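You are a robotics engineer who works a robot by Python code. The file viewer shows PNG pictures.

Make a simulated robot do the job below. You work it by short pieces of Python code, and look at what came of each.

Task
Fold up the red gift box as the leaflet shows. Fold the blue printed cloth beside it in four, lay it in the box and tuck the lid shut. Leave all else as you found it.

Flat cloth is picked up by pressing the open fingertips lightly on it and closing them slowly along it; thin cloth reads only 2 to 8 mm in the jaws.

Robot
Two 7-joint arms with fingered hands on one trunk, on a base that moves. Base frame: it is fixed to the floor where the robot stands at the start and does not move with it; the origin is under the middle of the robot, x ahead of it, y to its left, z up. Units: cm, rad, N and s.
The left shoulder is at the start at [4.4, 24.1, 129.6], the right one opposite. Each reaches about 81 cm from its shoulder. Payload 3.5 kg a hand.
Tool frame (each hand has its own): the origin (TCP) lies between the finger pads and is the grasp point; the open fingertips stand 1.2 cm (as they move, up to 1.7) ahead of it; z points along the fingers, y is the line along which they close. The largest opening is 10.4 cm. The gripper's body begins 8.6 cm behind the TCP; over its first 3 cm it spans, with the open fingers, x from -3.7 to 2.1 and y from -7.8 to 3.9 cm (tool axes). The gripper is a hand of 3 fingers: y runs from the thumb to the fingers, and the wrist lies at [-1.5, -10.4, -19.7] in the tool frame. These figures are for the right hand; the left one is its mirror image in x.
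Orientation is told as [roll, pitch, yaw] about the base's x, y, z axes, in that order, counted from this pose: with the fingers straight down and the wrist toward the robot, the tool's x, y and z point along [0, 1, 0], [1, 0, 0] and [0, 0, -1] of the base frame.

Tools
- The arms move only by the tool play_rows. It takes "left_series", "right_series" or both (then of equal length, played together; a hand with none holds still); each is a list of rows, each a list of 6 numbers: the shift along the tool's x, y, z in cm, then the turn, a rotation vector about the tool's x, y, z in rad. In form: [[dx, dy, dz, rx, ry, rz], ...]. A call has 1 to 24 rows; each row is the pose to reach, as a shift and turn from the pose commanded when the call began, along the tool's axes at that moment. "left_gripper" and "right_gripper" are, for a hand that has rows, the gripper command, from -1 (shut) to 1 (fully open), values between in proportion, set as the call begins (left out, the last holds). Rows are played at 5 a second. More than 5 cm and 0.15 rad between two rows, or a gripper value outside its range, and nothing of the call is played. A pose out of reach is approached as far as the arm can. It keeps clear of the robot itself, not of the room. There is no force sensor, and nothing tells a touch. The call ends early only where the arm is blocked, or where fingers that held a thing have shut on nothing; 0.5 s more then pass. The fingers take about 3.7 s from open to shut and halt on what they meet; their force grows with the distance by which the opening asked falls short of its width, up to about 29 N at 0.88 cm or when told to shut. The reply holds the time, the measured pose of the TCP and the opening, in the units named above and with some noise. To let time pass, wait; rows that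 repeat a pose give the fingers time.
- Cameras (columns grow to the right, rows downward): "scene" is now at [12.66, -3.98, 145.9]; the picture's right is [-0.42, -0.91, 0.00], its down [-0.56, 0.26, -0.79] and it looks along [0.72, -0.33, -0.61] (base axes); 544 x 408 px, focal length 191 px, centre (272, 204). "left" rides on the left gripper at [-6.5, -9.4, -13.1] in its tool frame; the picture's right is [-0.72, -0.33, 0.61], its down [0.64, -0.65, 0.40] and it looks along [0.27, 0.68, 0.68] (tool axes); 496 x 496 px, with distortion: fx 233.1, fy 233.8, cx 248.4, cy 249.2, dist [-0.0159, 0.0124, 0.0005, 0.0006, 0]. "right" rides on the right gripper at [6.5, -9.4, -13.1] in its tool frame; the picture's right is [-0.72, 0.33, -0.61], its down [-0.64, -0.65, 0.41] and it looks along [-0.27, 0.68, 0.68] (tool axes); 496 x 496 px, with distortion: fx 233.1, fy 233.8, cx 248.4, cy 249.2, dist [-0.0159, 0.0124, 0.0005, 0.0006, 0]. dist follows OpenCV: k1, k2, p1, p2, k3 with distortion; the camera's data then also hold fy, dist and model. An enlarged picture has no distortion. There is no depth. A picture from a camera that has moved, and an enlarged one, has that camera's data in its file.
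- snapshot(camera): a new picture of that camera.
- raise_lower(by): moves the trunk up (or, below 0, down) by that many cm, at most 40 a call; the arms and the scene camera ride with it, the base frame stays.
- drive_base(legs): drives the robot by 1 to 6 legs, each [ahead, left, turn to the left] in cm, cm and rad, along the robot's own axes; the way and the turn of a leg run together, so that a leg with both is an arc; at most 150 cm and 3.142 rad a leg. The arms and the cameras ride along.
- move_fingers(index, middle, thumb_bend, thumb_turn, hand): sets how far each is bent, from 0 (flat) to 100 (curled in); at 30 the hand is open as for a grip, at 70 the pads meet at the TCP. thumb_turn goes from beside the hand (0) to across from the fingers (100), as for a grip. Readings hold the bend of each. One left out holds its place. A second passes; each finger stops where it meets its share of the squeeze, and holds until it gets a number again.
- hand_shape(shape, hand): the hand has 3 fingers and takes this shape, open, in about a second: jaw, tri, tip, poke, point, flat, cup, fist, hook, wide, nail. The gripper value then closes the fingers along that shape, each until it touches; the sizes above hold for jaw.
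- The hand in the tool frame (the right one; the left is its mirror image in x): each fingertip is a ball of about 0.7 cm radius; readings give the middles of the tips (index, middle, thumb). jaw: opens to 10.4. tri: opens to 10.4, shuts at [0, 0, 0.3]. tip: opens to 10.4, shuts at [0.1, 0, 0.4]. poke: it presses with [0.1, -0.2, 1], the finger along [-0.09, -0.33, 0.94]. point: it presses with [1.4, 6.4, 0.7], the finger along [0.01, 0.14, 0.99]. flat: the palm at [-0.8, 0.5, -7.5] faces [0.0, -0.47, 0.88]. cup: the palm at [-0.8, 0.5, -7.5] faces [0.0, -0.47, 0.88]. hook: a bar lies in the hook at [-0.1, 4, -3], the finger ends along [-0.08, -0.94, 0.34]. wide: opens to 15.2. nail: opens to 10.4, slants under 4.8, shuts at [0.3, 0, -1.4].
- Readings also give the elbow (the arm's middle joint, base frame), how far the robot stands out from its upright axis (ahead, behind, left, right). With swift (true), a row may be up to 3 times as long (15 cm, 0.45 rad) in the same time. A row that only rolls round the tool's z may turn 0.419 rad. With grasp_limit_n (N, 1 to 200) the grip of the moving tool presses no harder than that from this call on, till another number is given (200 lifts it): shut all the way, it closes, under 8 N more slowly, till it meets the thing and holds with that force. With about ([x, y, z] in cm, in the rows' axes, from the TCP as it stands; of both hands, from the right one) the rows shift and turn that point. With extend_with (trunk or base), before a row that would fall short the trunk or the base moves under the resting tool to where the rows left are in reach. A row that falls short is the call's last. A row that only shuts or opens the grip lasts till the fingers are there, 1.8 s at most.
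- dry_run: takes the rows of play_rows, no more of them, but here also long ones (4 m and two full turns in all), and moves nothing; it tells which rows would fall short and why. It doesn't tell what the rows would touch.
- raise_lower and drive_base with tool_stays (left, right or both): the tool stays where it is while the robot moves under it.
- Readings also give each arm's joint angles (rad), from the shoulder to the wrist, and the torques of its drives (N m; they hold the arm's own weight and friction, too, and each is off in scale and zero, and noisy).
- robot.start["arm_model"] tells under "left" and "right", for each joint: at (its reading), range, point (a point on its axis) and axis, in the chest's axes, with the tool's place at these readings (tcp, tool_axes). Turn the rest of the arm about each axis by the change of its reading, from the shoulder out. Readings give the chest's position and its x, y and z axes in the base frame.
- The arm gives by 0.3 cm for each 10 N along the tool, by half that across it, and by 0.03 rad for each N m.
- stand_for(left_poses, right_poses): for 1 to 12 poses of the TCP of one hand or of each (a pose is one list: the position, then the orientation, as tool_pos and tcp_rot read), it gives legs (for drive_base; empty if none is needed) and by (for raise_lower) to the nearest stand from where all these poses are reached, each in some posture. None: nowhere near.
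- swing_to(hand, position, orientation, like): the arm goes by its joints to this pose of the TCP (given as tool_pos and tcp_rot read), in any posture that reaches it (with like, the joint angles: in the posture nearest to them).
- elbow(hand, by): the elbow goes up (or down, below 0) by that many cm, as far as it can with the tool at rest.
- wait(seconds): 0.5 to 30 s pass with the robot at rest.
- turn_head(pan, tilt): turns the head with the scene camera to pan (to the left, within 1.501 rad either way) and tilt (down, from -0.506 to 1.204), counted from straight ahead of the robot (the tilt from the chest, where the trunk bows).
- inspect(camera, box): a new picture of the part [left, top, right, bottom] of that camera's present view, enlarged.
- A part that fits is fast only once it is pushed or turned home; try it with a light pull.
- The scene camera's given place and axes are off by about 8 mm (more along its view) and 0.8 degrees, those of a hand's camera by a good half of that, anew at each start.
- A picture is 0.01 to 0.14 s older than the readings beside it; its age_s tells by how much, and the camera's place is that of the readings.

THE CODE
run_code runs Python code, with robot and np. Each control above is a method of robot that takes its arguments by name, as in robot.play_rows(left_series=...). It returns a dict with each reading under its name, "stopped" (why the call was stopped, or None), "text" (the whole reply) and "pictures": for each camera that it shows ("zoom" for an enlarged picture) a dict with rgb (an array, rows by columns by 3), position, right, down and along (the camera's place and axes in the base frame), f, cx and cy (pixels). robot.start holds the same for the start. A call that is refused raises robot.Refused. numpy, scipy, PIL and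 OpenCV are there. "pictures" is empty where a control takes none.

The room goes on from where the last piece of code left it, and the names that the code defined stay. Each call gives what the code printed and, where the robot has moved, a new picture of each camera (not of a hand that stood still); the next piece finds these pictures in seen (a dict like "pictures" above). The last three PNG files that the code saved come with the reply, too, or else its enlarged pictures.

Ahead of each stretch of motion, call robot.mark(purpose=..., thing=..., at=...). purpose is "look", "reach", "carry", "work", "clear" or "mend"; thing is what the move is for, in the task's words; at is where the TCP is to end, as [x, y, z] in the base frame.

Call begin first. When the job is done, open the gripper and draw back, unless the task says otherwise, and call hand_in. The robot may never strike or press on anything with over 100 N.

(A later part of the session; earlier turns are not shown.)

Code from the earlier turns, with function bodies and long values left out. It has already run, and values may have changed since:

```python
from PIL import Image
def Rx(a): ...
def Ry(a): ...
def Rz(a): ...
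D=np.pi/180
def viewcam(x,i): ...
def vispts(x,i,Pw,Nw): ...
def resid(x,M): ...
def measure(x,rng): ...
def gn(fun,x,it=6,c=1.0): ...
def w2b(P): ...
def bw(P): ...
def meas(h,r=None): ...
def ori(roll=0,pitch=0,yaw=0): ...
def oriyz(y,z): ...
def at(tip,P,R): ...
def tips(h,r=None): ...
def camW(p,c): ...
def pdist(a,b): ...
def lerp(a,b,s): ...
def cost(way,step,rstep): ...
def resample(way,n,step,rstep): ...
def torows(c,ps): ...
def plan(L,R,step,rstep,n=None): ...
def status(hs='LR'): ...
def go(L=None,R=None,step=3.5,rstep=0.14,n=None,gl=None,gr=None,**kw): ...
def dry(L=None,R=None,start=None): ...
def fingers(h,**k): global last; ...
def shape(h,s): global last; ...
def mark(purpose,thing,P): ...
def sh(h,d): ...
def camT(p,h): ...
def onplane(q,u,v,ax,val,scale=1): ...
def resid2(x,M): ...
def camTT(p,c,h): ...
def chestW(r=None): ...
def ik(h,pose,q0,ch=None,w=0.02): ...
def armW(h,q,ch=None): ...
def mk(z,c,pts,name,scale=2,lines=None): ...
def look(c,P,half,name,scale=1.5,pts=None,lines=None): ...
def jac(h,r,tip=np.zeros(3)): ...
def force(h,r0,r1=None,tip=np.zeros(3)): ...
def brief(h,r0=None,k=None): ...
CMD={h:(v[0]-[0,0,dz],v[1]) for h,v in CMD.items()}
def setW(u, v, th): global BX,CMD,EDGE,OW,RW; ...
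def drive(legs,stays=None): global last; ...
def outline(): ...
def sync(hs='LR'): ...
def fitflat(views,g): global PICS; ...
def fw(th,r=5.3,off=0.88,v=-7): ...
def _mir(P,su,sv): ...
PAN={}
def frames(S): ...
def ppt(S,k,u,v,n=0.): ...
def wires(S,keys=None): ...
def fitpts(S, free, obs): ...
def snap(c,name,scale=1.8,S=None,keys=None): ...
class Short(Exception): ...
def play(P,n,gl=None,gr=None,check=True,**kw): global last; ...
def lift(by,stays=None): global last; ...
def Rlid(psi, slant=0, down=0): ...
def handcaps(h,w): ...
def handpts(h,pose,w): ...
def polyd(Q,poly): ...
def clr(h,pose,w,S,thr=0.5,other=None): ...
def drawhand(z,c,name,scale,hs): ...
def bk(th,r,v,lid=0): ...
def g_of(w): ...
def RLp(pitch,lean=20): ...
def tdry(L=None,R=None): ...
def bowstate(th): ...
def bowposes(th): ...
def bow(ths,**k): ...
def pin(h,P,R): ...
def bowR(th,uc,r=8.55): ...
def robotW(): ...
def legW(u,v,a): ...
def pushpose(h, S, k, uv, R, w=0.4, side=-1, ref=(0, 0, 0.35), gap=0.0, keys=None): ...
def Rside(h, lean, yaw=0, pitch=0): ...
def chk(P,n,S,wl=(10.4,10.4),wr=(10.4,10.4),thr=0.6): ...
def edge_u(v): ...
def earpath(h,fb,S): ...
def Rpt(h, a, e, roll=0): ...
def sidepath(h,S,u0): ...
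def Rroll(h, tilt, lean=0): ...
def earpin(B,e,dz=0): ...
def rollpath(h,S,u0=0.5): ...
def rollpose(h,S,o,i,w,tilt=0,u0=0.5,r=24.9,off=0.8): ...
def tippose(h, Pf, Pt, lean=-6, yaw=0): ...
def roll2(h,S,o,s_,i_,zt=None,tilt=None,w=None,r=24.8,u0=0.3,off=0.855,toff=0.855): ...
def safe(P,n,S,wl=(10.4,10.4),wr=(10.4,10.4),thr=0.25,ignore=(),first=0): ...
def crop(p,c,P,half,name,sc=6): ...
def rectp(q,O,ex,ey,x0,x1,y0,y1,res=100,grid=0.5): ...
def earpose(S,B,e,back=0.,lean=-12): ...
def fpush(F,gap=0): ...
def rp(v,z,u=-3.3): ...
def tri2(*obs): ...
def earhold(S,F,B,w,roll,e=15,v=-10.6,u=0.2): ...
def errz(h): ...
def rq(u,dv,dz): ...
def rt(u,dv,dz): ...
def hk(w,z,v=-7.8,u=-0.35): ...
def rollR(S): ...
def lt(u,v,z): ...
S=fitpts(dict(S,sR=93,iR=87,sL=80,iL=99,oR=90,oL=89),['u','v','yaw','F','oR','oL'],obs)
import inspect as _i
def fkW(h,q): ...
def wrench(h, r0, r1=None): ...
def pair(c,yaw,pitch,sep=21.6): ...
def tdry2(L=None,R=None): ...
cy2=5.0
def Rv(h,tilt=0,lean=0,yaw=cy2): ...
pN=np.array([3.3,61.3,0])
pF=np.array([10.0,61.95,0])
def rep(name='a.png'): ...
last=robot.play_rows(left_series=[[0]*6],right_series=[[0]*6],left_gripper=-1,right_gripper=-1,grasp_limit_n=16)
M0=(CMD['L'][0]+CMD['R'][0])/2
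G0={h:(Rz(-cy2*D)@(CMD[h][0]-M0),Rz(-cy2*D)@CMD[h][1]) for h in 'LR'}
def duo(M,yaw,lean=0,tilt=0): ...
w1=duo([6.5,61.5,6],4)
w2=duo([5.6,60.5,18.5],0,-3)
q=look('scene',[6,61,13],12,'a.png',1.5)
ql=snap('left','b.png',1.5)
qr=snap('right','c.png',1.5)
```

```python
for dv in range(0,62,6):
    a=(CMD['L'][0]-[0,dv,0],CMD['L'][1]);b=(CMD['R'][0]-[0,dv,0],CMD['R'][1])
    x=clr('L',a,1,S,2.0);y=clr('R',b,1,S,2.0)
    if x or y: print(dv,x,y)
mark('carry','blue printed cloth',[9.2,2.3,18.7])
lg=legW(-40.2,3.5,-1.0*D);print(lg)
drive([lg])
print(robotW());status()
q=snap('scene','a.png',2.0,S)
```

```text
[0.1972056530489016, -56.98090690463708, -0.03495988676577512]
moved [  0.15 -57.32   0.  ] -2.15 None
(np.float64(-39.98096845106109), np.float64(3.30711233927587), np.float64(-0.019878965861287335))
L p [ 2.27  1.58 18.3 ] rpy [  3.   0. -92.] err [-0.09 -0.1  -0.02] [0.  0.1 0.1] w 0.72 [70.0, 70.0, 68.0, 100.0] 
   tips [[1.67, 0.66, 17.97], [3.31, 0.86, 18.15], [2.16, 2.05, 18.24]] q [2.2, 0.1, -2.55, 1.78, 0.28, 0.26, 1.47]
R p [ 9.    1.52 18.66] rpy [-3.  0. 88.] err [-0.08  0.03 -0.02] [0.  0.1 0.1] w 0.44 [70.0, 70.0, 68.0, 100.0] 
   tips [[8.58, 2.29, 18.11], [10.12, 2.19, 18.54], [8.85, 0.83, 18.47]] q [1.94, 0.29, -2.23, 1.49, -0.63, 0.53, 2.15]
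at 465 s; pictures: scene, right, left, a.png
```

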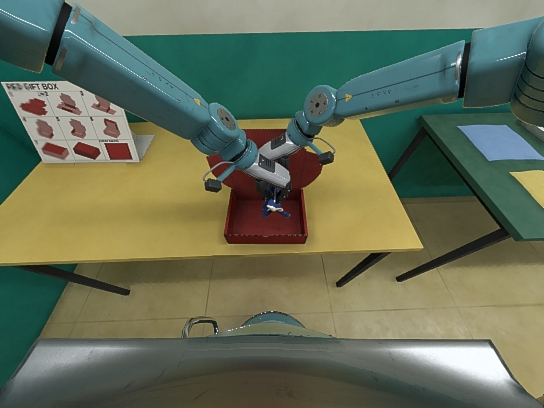

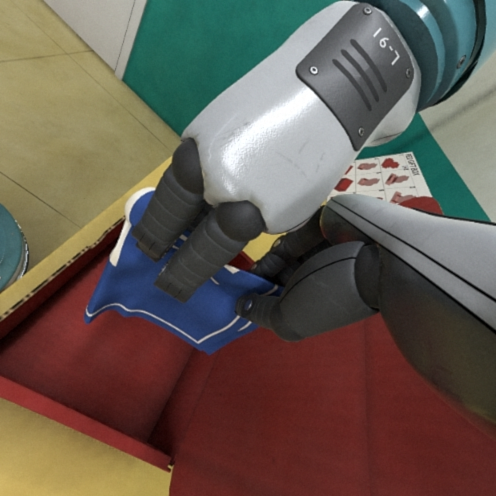

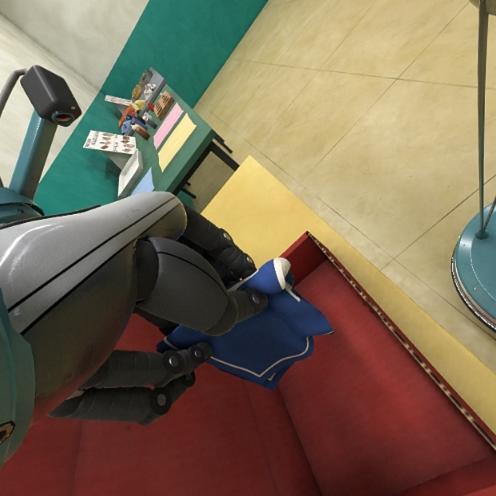

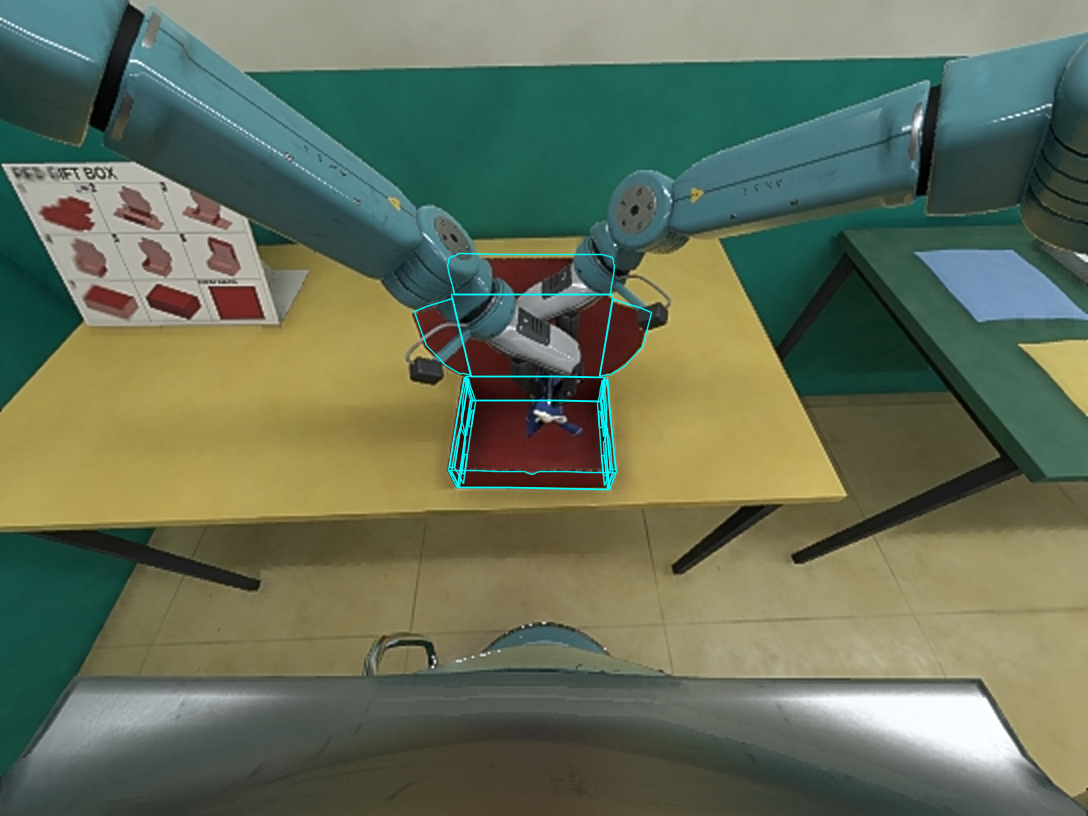

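```python
def BXp(u,v,z): return np.array([S['u'],S['v'],0])+Rz(S['yaw']*D)@np.array([u,v,z],float)
by=S['yaw']
way=[duo(BXp(0,-4.6,12.3),by,-5,-20),duo(BXp(0,-3.8,9.5),by,-6,-24),duo(BXp(0,-0.3,6.4),by,-6,-22),duo(BXp(0,3.9,3.4),by,-6,-13)]
print(sorted(set(handpts('R',way[-1][1],1)[2])))
for w in way:
    wr_=w[1][0]+w[1][1]@np.array([-1.5,-10.4,-19.7])
    print(clr('L',w[0],1,S,1.8),clr('R',w[1],1,S,1.8),wr_.round(1))
print(clr('L',way[-1][0],3.5,S,1.8),clr('R',way[-1][1],3.5,S,1.8))
tdry2(L=[w[0] for w in way],R=[w[1] for w in way])
```

```text
['arm', 'cam', 'fl', 'i1', 'i2', 'i3', 'm1', 'm2', 'm3', 'p1', 'p2', 't1', 't2', 't3', 'wr']
{} {} [ 8.8 -3.9 34.7]
{} {} [ 8.5 -1.6 32.1]
{} {} [ 8.6  1.2 28.9]
{'base:t3': 1.5, 'table:t3': 1.8} {'T:wr': 1.8} [ 8.7  1.9 25.3]
{'base:t3': 1.2, 'table:t3': 1.5} {'base:i3': 1.8, 'sL:m1': 1.6, 'iL:m1': 1.5, 'iL:m2': 1.6, 'T:wr': 1.8}
every row is in reach
left fingertips at the last pose, as now bent (base frame): [[58.3, -18.2, 83.0], [60.0, -17.9, 83.2], [58.7, -16.8, 82.9]]
right fingertips at the last pose, as now bent (base frame): [[65.0, -15.8, 83.2], [66.5, -15.7, 83.5], [65.5, -17.1, 83.7]]
at 467 s; pictures: scene
```

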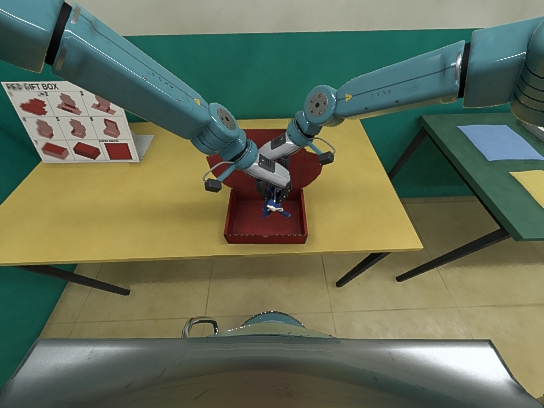

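```python
mark('carry','blue printed cloth',way[-1][1][0])
mid_=duo(BXp(0,-1.8,7.9),by,-6,-24)
try: go(L=[way[0][0],way[1][0],mid_[0]],R=[way[0][1],way[1][1],mid_[1]],n=11)
except Short as e: print(e)
print(last['left_gripper_width'],last['right_gripper_width'])
q=look('scene',BXp(0,0,4),13,'a.png',1.5)
ql=snap('left','b.png',1.5);qr=snap('right','c.png',1.5)
```

```text
0.7 0.42
at 469 s; pictures: scene, right, left, a.png, b.png, c.png
```

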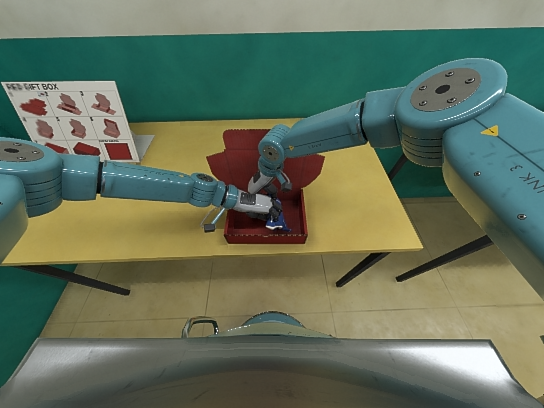

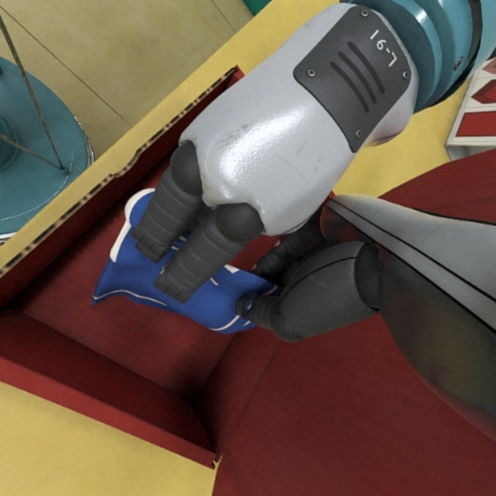

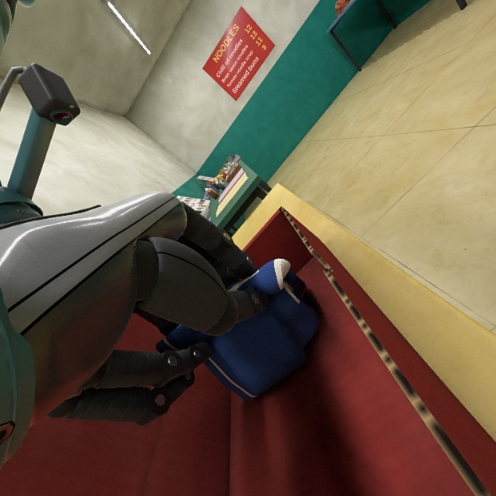

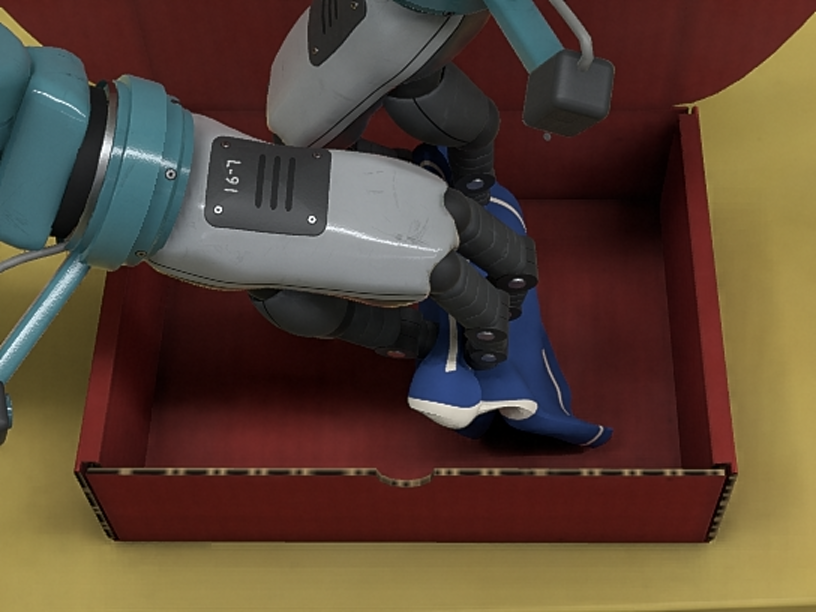

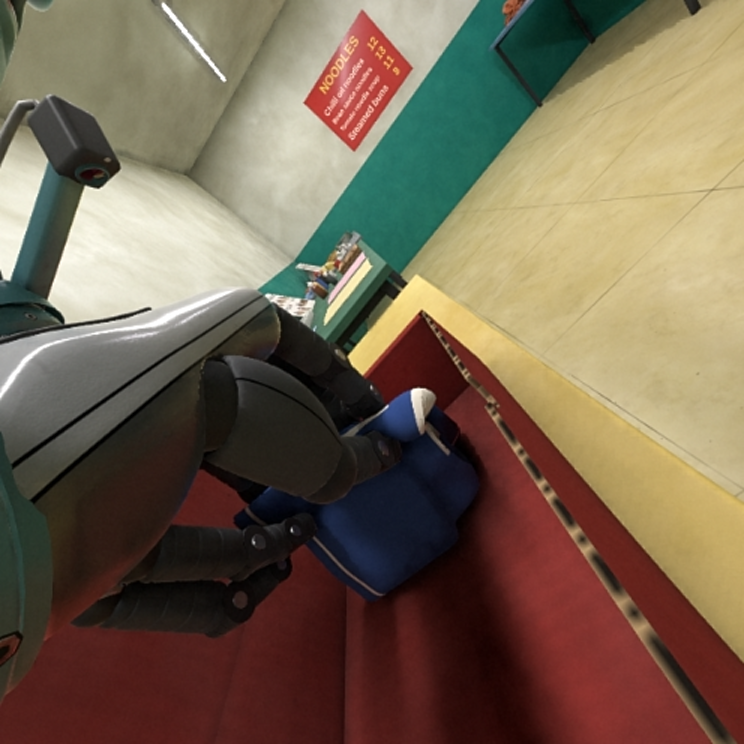

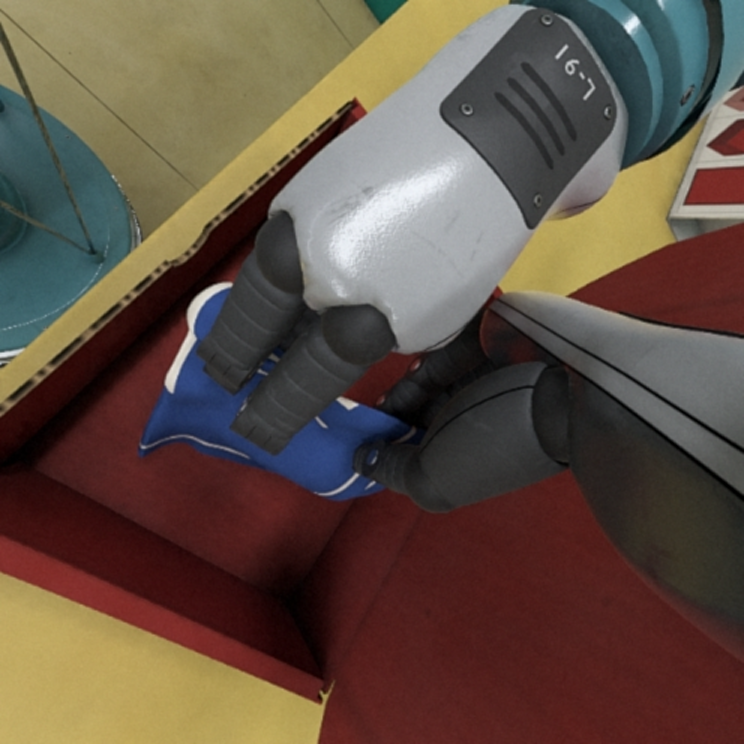

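```python
qr=look('right',BXp(1,-4,3),8,'c.png',1.8);ql=look('left',BXp(1,-2,3),8,'b.png',1.8)
for f in ('b.png','c.png'):
    im=np.array(Image.open(f)).astype(float)/255;Image.fromarray((im**0.6*255).astype(np.uint8)).save(f)
print(qr['position'],ql['position'])
```

```text
[ 0.717 -1.182 22.902] [-4.123 16.228 14.877]
at 469 s; pictures: b.png, c.png
```

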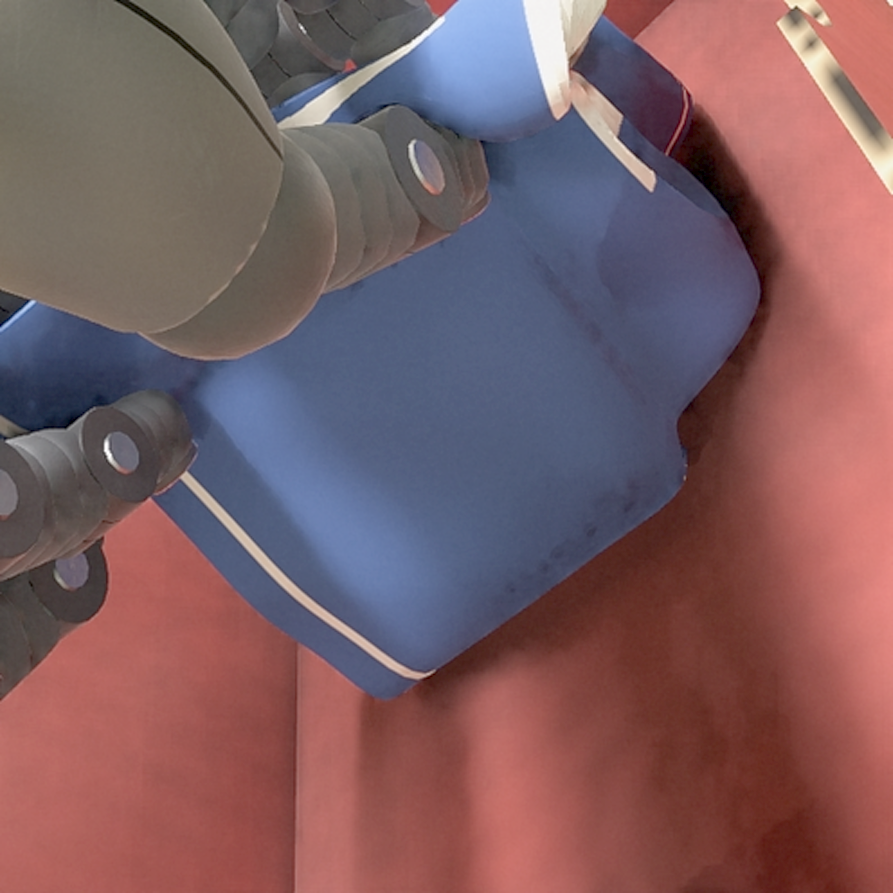

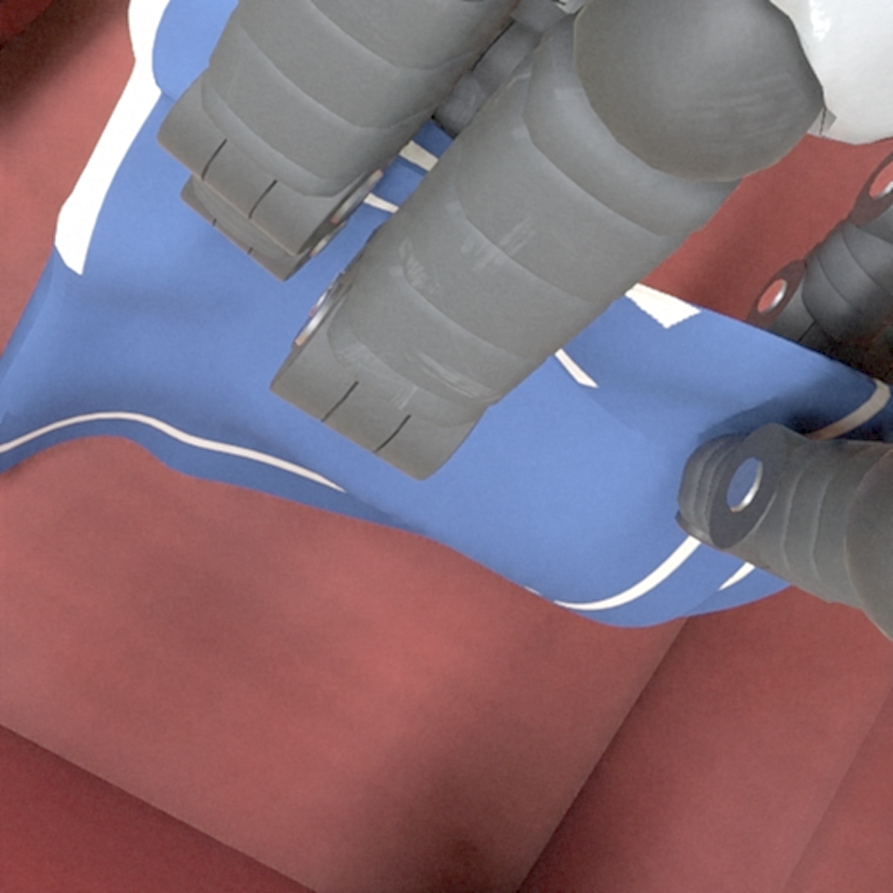

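```python
w_=duo(BXp(0,1.4,7.3),by,-6,-24)
try: go(L=[w_[0]],R=[w_[1]],n=4)
except Short as e: print(e)
def bright(f,g=0.65):
    im=np.array(Image.open(f)).astype(float)/255;Image.fromarray((im**g*255).astype(np.uint8)).save(f)
q=look('scene',BXp(0,0,4),13,'a.png',1.5)
qr=look('right',BXp(1,-2,3),9,'c.png',1.5);ql=look('left',BXp(1,-1,3),9,'b.png',1.5)
for f in ('a.png','b.png','c.png'): bright(f)
```

```text
at 472 s; pictures: scene, right, left, a.png, b.png, c.png
```

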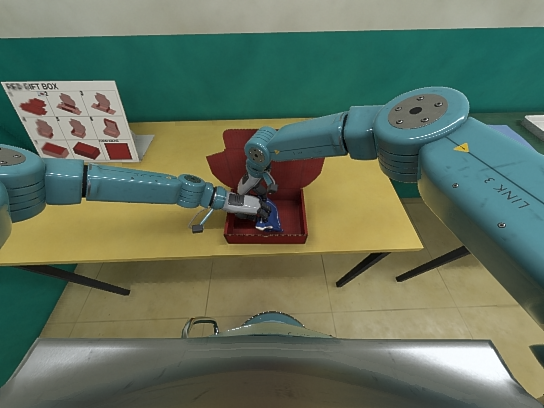

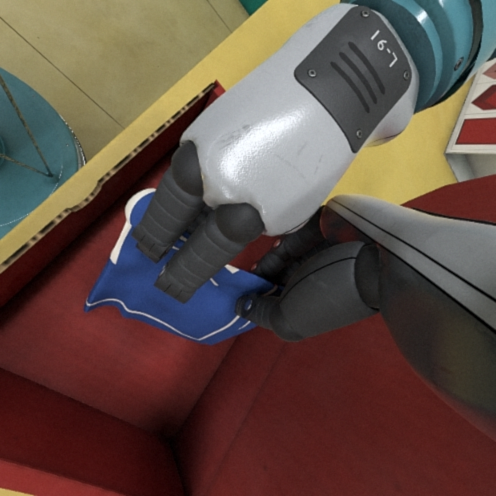

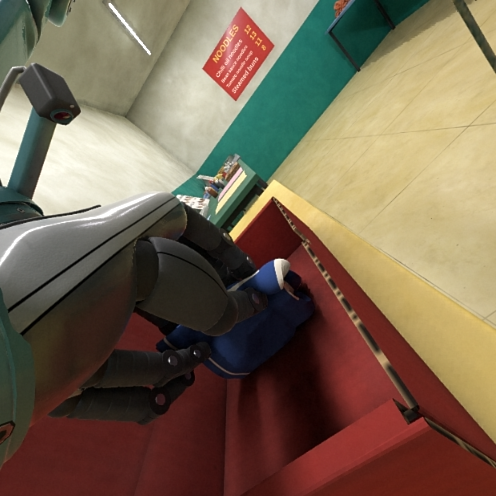

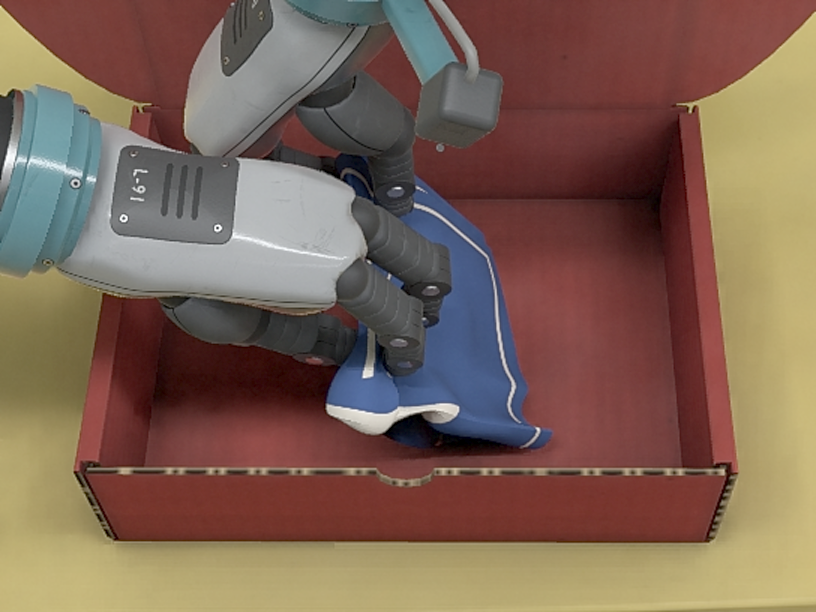

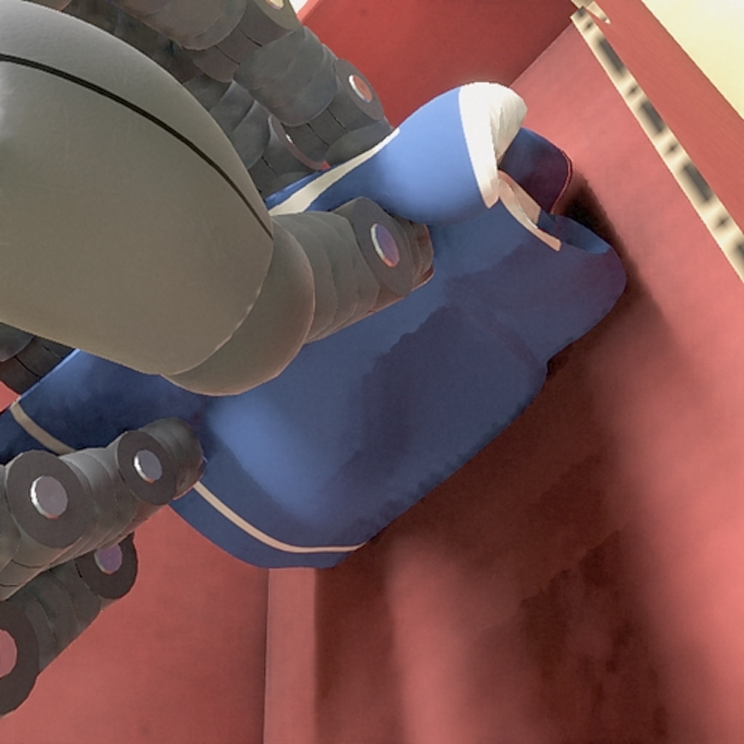

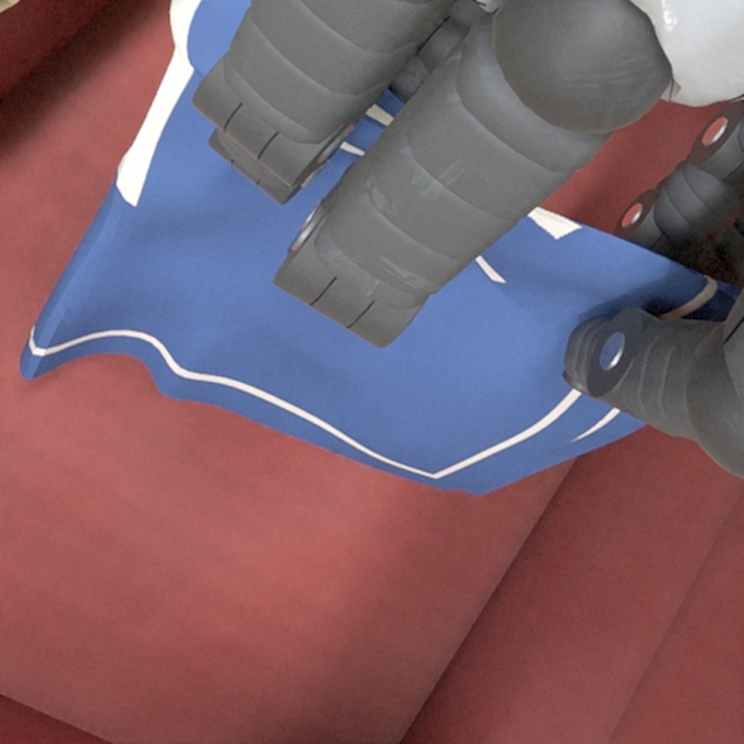

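```python
wa=duo(BXp(0,3.6,5.9),by,-6,-18);wb=duo(BXp(0,5.2,3.6),by,-6,-7)
for w in (wa,wb): print(clr('L',w[0],1,S,1.8),clr('R',w[1],1,S,1.8))
print(clr('L',wb[0],3.2,S,1.8),clr('R',wb[1],3.2,S,1.8))
P,n=plan([wa[0],wb[0]],[wa[1],wb[1]],1.0,0.05);print(n)
safe(P,n,S,wl=(0.7,0.7),wr=(0.5,0.5),thr=0.7)
mark('carry','blue printed cloth',wb[1][0])
try: play(P,n)
except Short as e: print(e)
q=look('scene',BXp(0,0,4),13,'a.png',1.5)
qr=look('right',BXp(1,0,2),9,'c.png',1.5);ql=look('left',BXp(1,1,2),9,'b.png',1.5)
for f in ('a.png','b.png','c.png'): bright(f)
```

```text
{} {}
{'sL:t1': 1.4, 'iL:t1': 1.4} {'eBL:m1': 1.4, 'eBL:m2': 1.5, 'oL:m1': 1.8, 'sL:m1': 1.0, 'sL:m2': 1.2, 'iL:m1': 1.0, 'iL:m2': 1.1, 'lid:wr': 1.7, 'T:wr': 1.7}
{'base:t3': 1.7, 'eFL:t1': 1.7, 'sL:t1': 1.1, 'sL:t2': 1.7, 'iL:t1': 1.1, 'iL:t2': 1.7} {'eBL:m1': 0.9, 'eBL:m2': 1.0, 'oL:m1': 1.3, 'oL:m2': 1.4, 'sL:i1': 1.7, 'sL:m1': 0.6, 'sL:m2': 0.7, 'iL:i1': 1.7, 'iL:m1': 0.5, 'iL:m2': 0.6, 'lid:wr': 1.7, 'T:wr': 1.7}
7
at 474 s; pictures: scene, right, left, a.png, b.png, c.png
```

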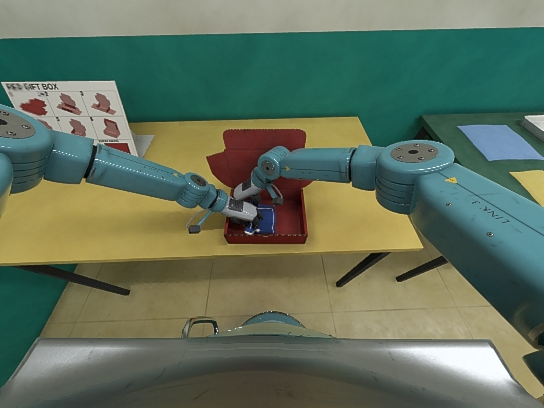

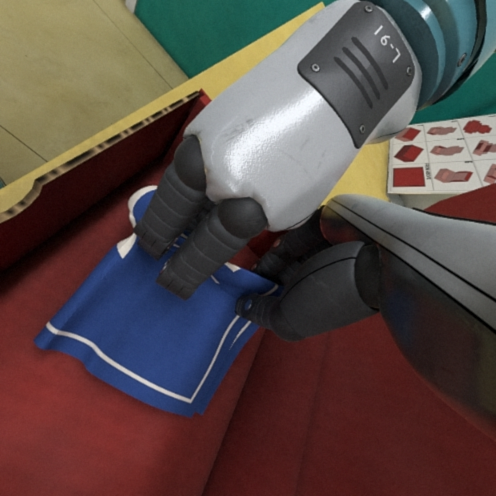

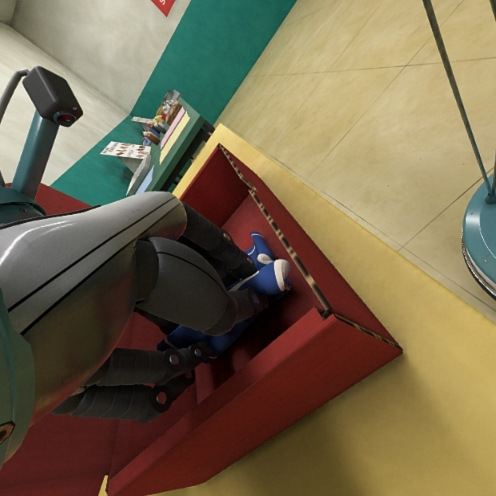

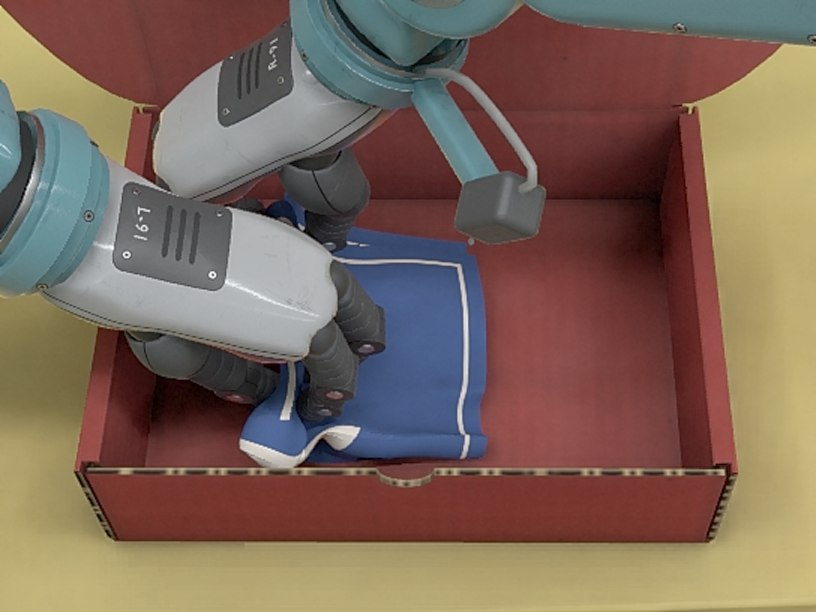

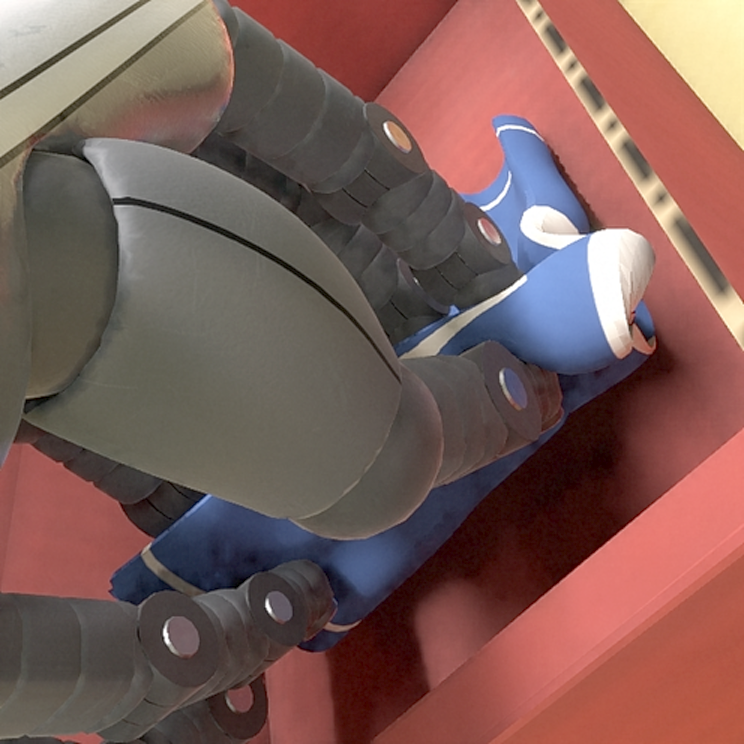

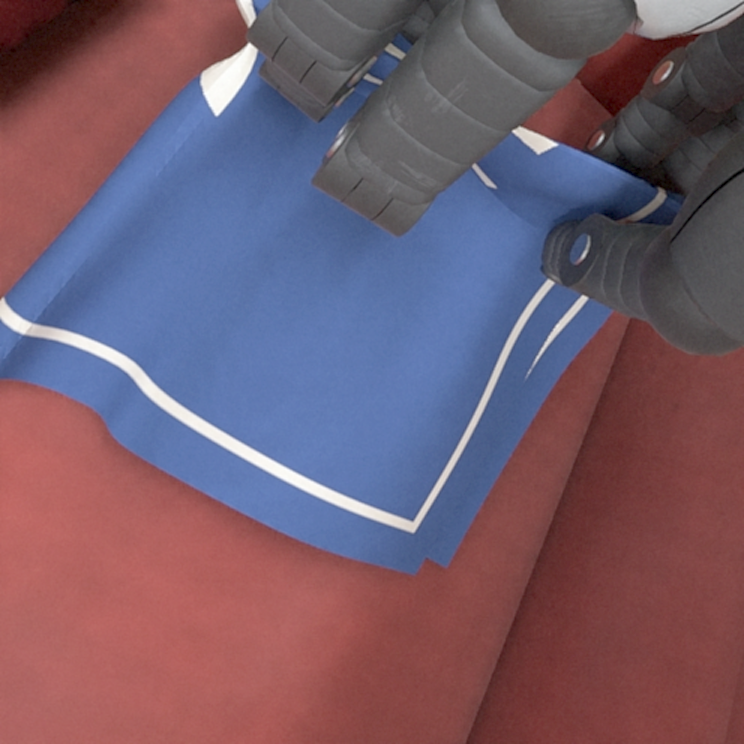

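```python
wc=duo(BXp(-0.3,4.8,7.0),by,-6,-5);wd=duo(BXp(-1.5,4.3,11.5),by,-7,0)
mark('clear','blue printed cloth',wd[1][0])
last=robot.play_rows(left_series=[[0]*6],right_series=[[0]*6],left_gripper=g_of(3.4),right_gripper=g_of(3.2),grasp_limit_n=200)
print(last['left_gripper_width'],last['right_gripper_width'])
P,n=plan([wc[0],wd[0]],[wc[1],wd[1]],1.6,0.05);print(n)
safe(P,n,S,wl=(3.4,3.4),wr=(3.2,3.2),thr=0.4)
try: play(P,n)
except Short as e: print(e)
q=look('scene',BXp(0,0,4),13,'a.png',1.5)
qr=look('right',BXp(0,2,2),9,'c.png',1.5);ql=look('left',BXp(0,3,2),9,'b.png',1.5)
for f in ('a.png','b.png','c.png'): bright(f)
```

```text
3.42 3.32
6
at 476 s; pictures: scene, right, left, a.png, b.png, c.png
```

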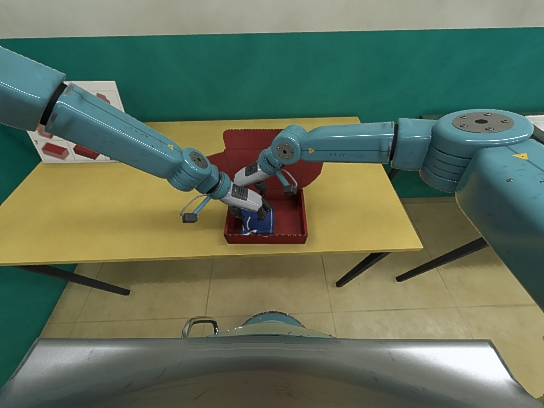

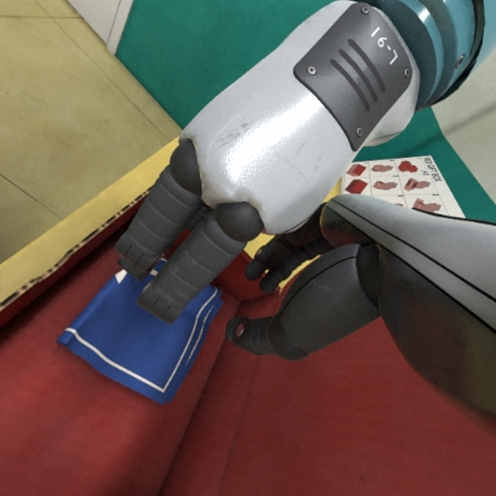

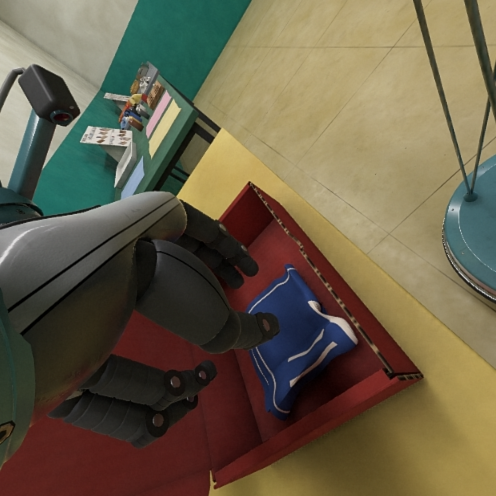

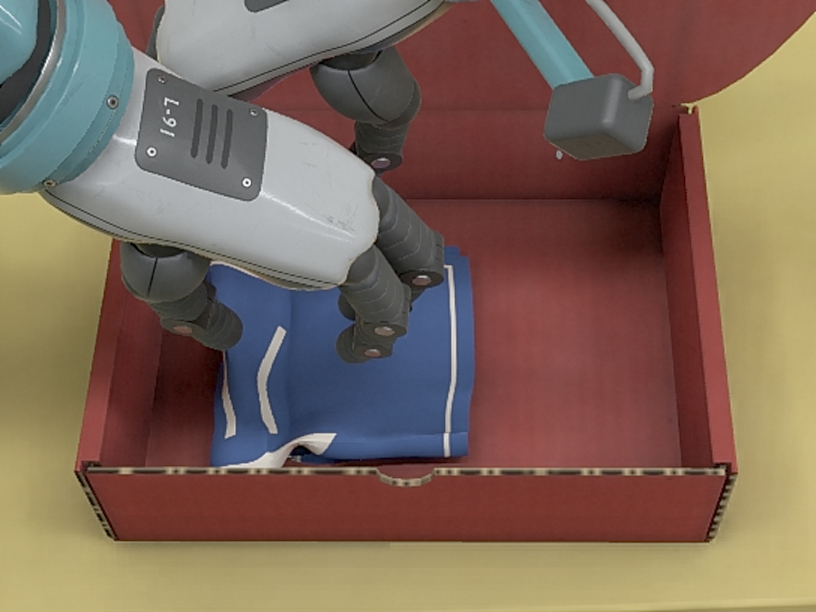

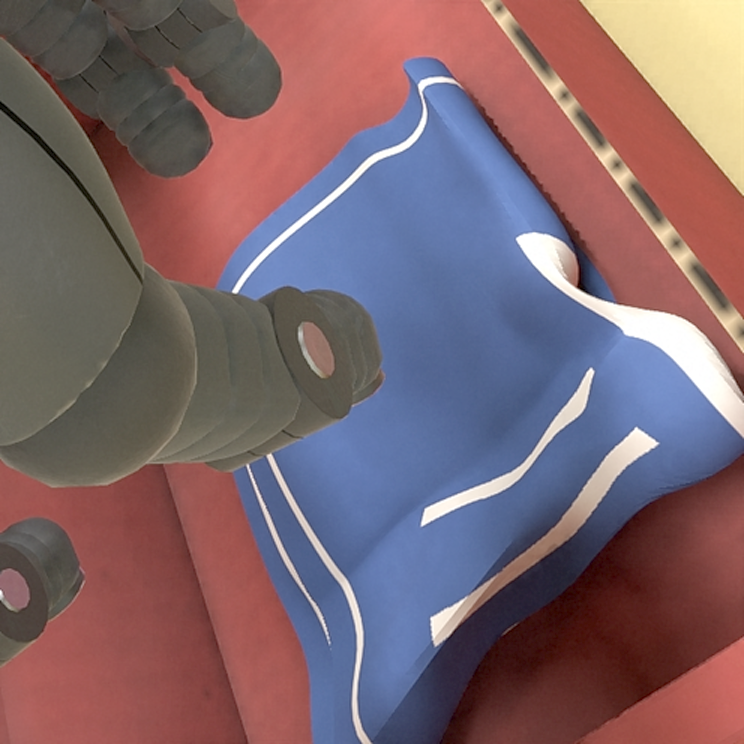

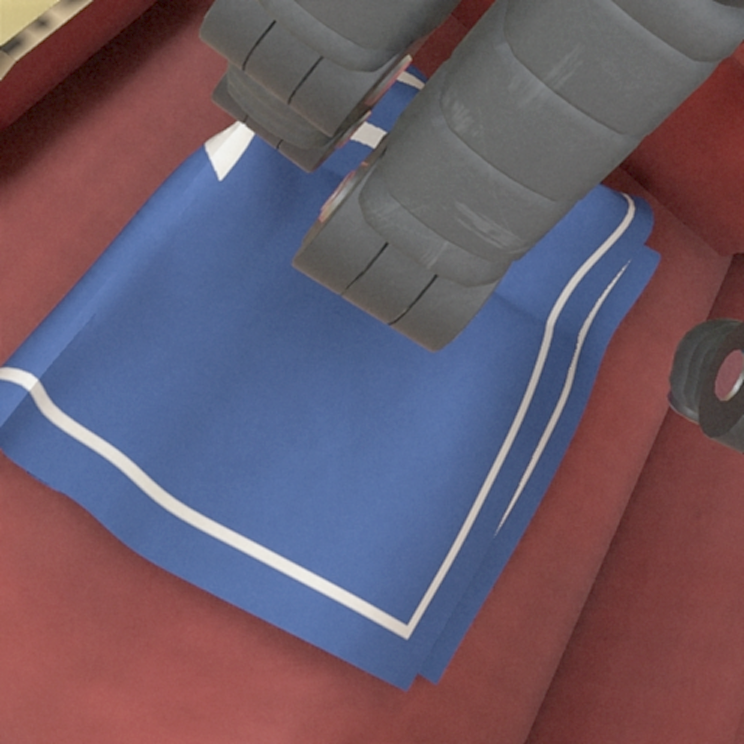

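```python
for k in ('B','lid','dL','dR','T','F','iL'): print(k,PAN[k])
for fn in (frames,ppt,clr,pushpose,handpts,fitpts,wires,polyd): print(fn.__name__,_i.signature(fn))
F_=frames(S);print(type(F_), F_['dR'] if isinstance(F_,dict) else None)
print(ppt(S,'dR',20,-15,0),ppt({**S,'dR':90},'dR',20,-15,0),ppt({**S,'T':90},'T',36,0,0),ppt({**S,'T':90},'T',36,0,1),ppt({**S,'lid':45},'lid',32.55,0,0))
I=(np.zeros(3),np.eye(3))
for w_ in (0.4,4,8):
    hp=handpts('R',I,w_)
    print(w_)
    for lab in ['t3','t2','t1','i3','i2','i1','m3','p1','p2','fl','wr','cam','arm']:
        m=np.array(hp[2])==lab;print('  ',lab,hp[0][m][0].round(1),hp[0][m][-1].round(1),hp[1][m][[0,-1]].round(2))
status()
```

```text
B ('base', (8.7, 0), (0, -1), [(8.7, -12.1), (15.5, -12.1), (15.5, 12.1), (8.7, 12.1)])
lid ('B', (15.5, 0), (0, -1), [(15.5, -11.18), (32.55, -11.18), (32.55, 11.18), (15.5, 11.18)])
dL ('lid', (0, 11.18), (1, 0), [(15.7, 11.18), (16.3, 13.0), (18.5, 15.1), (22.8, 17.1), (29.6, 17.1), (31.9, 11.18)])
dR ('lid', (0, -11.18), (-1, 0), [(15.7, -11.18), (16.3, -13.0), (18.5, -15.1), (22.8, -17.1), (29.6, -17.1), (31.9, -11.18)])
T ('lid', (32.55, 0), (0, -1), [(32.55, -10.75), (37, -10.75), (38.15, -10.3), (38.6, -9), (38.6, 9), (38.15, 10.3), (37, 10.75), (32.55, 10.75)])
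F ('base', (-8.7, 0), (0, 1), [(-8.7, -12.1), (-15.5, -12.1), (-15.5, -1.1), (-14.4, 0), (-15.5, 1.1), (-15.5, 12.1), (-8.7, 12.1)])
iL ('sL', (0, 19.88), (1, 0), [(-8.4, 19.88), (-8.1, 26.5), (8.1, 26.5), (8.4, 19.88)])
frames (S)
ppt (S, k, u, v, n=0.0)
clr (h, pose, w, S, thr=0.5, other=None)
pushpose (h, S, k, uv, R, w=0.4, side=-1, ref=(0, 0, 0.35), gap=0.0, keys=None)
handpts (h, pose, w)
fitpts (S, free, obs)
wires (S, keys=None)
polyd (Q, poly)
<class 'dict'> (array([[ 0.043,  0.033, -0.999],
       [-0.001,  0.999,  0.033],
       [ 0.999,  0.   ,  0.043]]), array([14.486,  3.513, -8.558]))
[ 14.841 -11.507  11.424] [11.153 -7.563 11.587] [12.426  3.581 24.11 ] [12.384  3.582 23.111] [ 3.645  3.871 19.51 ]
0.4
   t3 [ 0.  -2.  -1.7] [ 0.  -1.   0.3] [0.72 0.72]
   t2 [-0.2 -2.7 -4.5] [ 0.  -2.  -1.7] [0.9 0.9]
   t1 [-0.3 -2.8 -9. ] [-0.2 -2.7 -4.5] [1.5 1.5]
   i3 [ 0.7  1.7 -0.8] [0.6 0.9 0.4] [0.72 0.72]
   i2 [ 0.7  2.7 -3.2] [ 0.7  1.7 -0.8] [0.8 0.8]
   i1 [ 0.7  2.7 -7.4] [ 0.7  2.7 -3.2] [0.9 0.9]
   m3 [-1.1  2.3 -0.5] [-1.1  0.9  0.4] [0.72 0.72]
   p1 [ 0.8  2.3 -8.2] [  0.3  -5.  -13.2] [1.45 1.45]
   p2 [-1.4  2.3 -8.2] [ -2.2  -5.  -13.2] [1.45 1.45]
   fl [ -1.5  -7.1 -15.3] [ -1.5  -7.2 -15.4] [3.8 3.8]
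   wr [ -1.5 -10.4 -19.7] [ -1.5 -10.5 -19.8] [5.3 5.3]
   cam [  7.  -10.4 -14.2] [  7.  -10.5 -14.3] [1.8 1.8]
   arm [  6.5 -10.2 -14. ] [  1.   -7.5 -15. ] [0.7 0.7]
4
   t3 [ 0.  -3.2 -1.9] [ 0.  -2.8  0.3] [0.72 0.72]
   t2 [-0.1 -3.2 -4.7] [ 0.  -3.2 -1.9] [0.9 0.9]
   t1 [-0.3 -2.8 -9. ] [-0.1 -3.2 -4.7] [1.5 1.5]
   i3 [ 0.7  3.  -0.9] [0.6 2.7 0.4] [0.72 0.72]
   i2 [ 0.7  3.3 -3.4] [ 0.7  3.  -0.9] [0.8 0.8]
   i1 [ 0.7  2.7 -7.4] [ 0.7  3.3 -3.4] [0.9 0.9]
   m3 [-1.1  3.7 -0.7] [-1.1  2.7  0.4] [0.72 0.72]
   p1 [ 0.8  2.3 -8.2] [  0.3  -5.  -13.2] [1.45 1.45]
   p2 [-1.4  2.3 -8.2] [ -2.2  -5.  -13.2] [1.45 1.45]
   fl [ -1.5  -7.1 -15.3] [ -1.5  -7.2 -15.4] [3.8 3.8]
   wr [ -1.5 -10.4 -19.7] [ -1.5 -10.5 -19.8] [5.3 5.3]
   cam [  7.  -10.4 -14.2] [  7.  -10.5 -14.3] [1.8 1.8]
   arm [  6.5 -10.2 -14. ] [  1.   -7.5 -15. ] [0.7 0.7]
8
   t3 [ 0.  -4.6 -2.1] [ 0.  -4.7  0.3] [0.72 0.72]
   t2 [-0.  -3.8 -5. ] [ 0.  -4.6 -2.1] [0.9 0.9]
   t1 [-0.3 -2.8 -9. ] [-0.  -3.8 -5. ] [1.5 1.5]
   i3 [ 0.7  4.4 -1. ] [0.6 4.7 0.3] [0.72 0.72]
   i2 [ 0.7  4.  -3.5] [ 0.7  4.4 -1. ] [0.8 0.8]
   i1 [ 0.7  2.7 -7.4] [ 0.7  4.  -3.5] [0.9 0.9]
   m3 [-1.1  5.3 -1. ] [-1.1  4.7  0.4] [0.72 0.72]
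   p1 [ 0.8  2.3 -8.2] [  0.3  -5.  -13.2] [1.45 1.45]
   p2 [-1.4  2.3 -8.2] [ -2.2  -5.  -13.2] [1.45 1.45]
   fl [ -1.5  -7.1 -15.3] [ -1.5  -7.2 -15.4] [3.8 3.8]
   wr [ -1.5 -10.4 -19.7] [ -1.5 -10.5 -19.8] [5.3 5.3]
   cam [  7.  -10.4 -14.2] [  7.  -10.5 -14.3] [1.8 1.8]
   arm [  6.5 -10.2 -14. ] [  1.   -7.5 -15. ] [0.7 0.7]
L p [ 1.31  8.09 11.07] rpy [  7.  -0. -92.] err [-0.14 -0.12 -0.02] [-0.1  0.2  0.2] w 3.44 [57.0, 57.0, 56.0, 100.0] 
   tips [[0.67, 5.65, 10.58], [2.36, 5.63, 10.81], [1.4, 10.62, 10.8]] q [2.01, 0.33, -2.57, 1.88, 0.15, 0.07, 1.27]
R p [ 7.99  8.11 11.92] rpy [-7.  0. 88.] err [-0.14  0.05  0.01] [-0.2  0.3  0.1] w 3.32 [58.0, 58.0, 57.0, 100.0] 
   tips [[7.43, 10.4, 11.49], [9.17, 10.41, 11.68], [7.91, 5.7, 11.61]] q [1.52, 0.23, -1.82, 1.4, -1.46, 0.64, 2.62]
at 476 s; pictures: none, as the robot has not moved
```

```python
from scipy.optimize import brentq
S={**S,'T':0,'dL':0,'dR':0}
def pgap(h,pose,w,S,k,side,keys,margin=0.5):
    P_,r_,lab=handpts(h,pose,w);Rf_,of_=frames(S)[k];Q=(P_-of_)@Rf_
    m=np.array([l[0] in keys or l in keys for l in lab])
    d=polyd(Q[:,:2],PAN[k][3]);d=np.maximum(d,0)
    ok=m&(d<r_)
    if not ok.any(): return 9.0
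    return float(np.min(side*Q[ok,2]-0.135-np.sqrt(r_[ok]**2-d[ok]**2)))
print(polyd(np.array([[20,0.],[40,0.]]),PAN['lid'][3]))
def Rsd(h,a,roll,e=0):
    # side approach: pointing a deg inward from ahead; roll 0: fingers behind, thumb in front; roll 90: thumb on top
    s=-1 if h=='L' else 1
    return Rz(S['yaw']*D)@Rpt(h,a,e)@Rz(-s*roll*D)
print(Rsd('L',90,90).round(2),Rsd('R',90,90).round(2))
WT=4.0
def tuckpose(th,extra=0,gap=0,a=70,L=4.3,vv=9.0,lid=None):
    Sx={**S,'T':th}
    if lid is not None: Sx['lid']=lid
    def f(roll,ret=False):
        Rr_=Rsd('L',a,roll);ps=pushpose('L',Sx,'T',(32.55+L,vv),Rr_,WT,-1,(0,-2.8,0.3),gap)
        if ret: return ps
        return min(pgap('L',ps,WT,Sx,k,1,'im') for k in ('lid','dL'))-extra
    r=brentq(f,20,150);return f(r,True),r,Sx
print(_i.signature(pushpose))
```

```text
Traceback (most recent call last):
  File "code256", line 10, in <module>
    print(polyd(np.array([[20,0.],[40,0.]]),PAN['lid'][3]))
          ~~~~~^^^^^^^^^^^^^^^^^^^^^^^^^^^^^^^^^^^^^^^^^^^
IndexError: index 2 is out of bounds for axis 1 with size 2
at 476 s; pictures: none, as the robot has not moved
```

```python
print(polyd(np.array([[20,0.,0],[40,0.,0],[20,0,2]]),PAN['lid'][3]))
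def pgap(h,pose,w,S,k,side,keys):
    P_,r_,lab=handpts(h,pose,w);Rf_,of_=frames(S)[k];Q=(P_-of_)@Rf_
    m=np.array([l[0] in keys or l in keys for l in lab])
    Q0=Q.copy();Q0[:,2]=0
    d=np.maximum(polyd(Q0,PAN[k][3]),0)
    ok=m&(d<r_)
    if not ok.any(): return 9.0
    return float(np.min(side*Q[ok,2]-0.135-np.sqrt(r_[ok]**2-d[ok]**2)))
def Rsd(h,a,roll,e=0):
    s=-1 if h=='L' else 1
    return Rz(S['yaw']*D)@Rpt(h,a,e)@Rz(-s*roll*D)
print(Rsd('L',90,90).round(2),Rsd('R',90,90).round(2),Rsd('L',90,0).round(2))
Rf_,of_=frames(S)['T'];print((ppt(S,'T',36,5,1)-of_)@Rf_)
import dis
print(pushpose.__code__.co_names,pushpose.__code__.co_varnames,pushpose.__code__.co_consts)
```

```text
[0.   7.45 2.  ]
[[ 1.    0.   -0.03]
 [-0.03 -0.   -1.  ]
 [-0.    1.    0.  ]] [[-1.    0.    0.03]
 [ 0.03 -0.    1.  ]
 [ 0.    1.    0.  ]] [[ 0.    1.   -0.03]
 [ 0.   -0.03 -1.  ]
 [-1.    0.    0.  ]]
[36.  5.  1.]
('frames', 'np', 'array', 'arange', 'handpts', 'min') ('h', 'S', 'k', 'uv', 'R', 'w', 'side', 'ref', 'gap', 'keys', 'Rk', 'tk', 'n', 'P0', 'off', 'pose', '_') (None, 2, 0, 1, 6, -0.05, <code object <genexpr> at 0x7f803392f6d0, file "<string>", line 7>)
at 476 s; pictures: none, as the robot has not moved
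```

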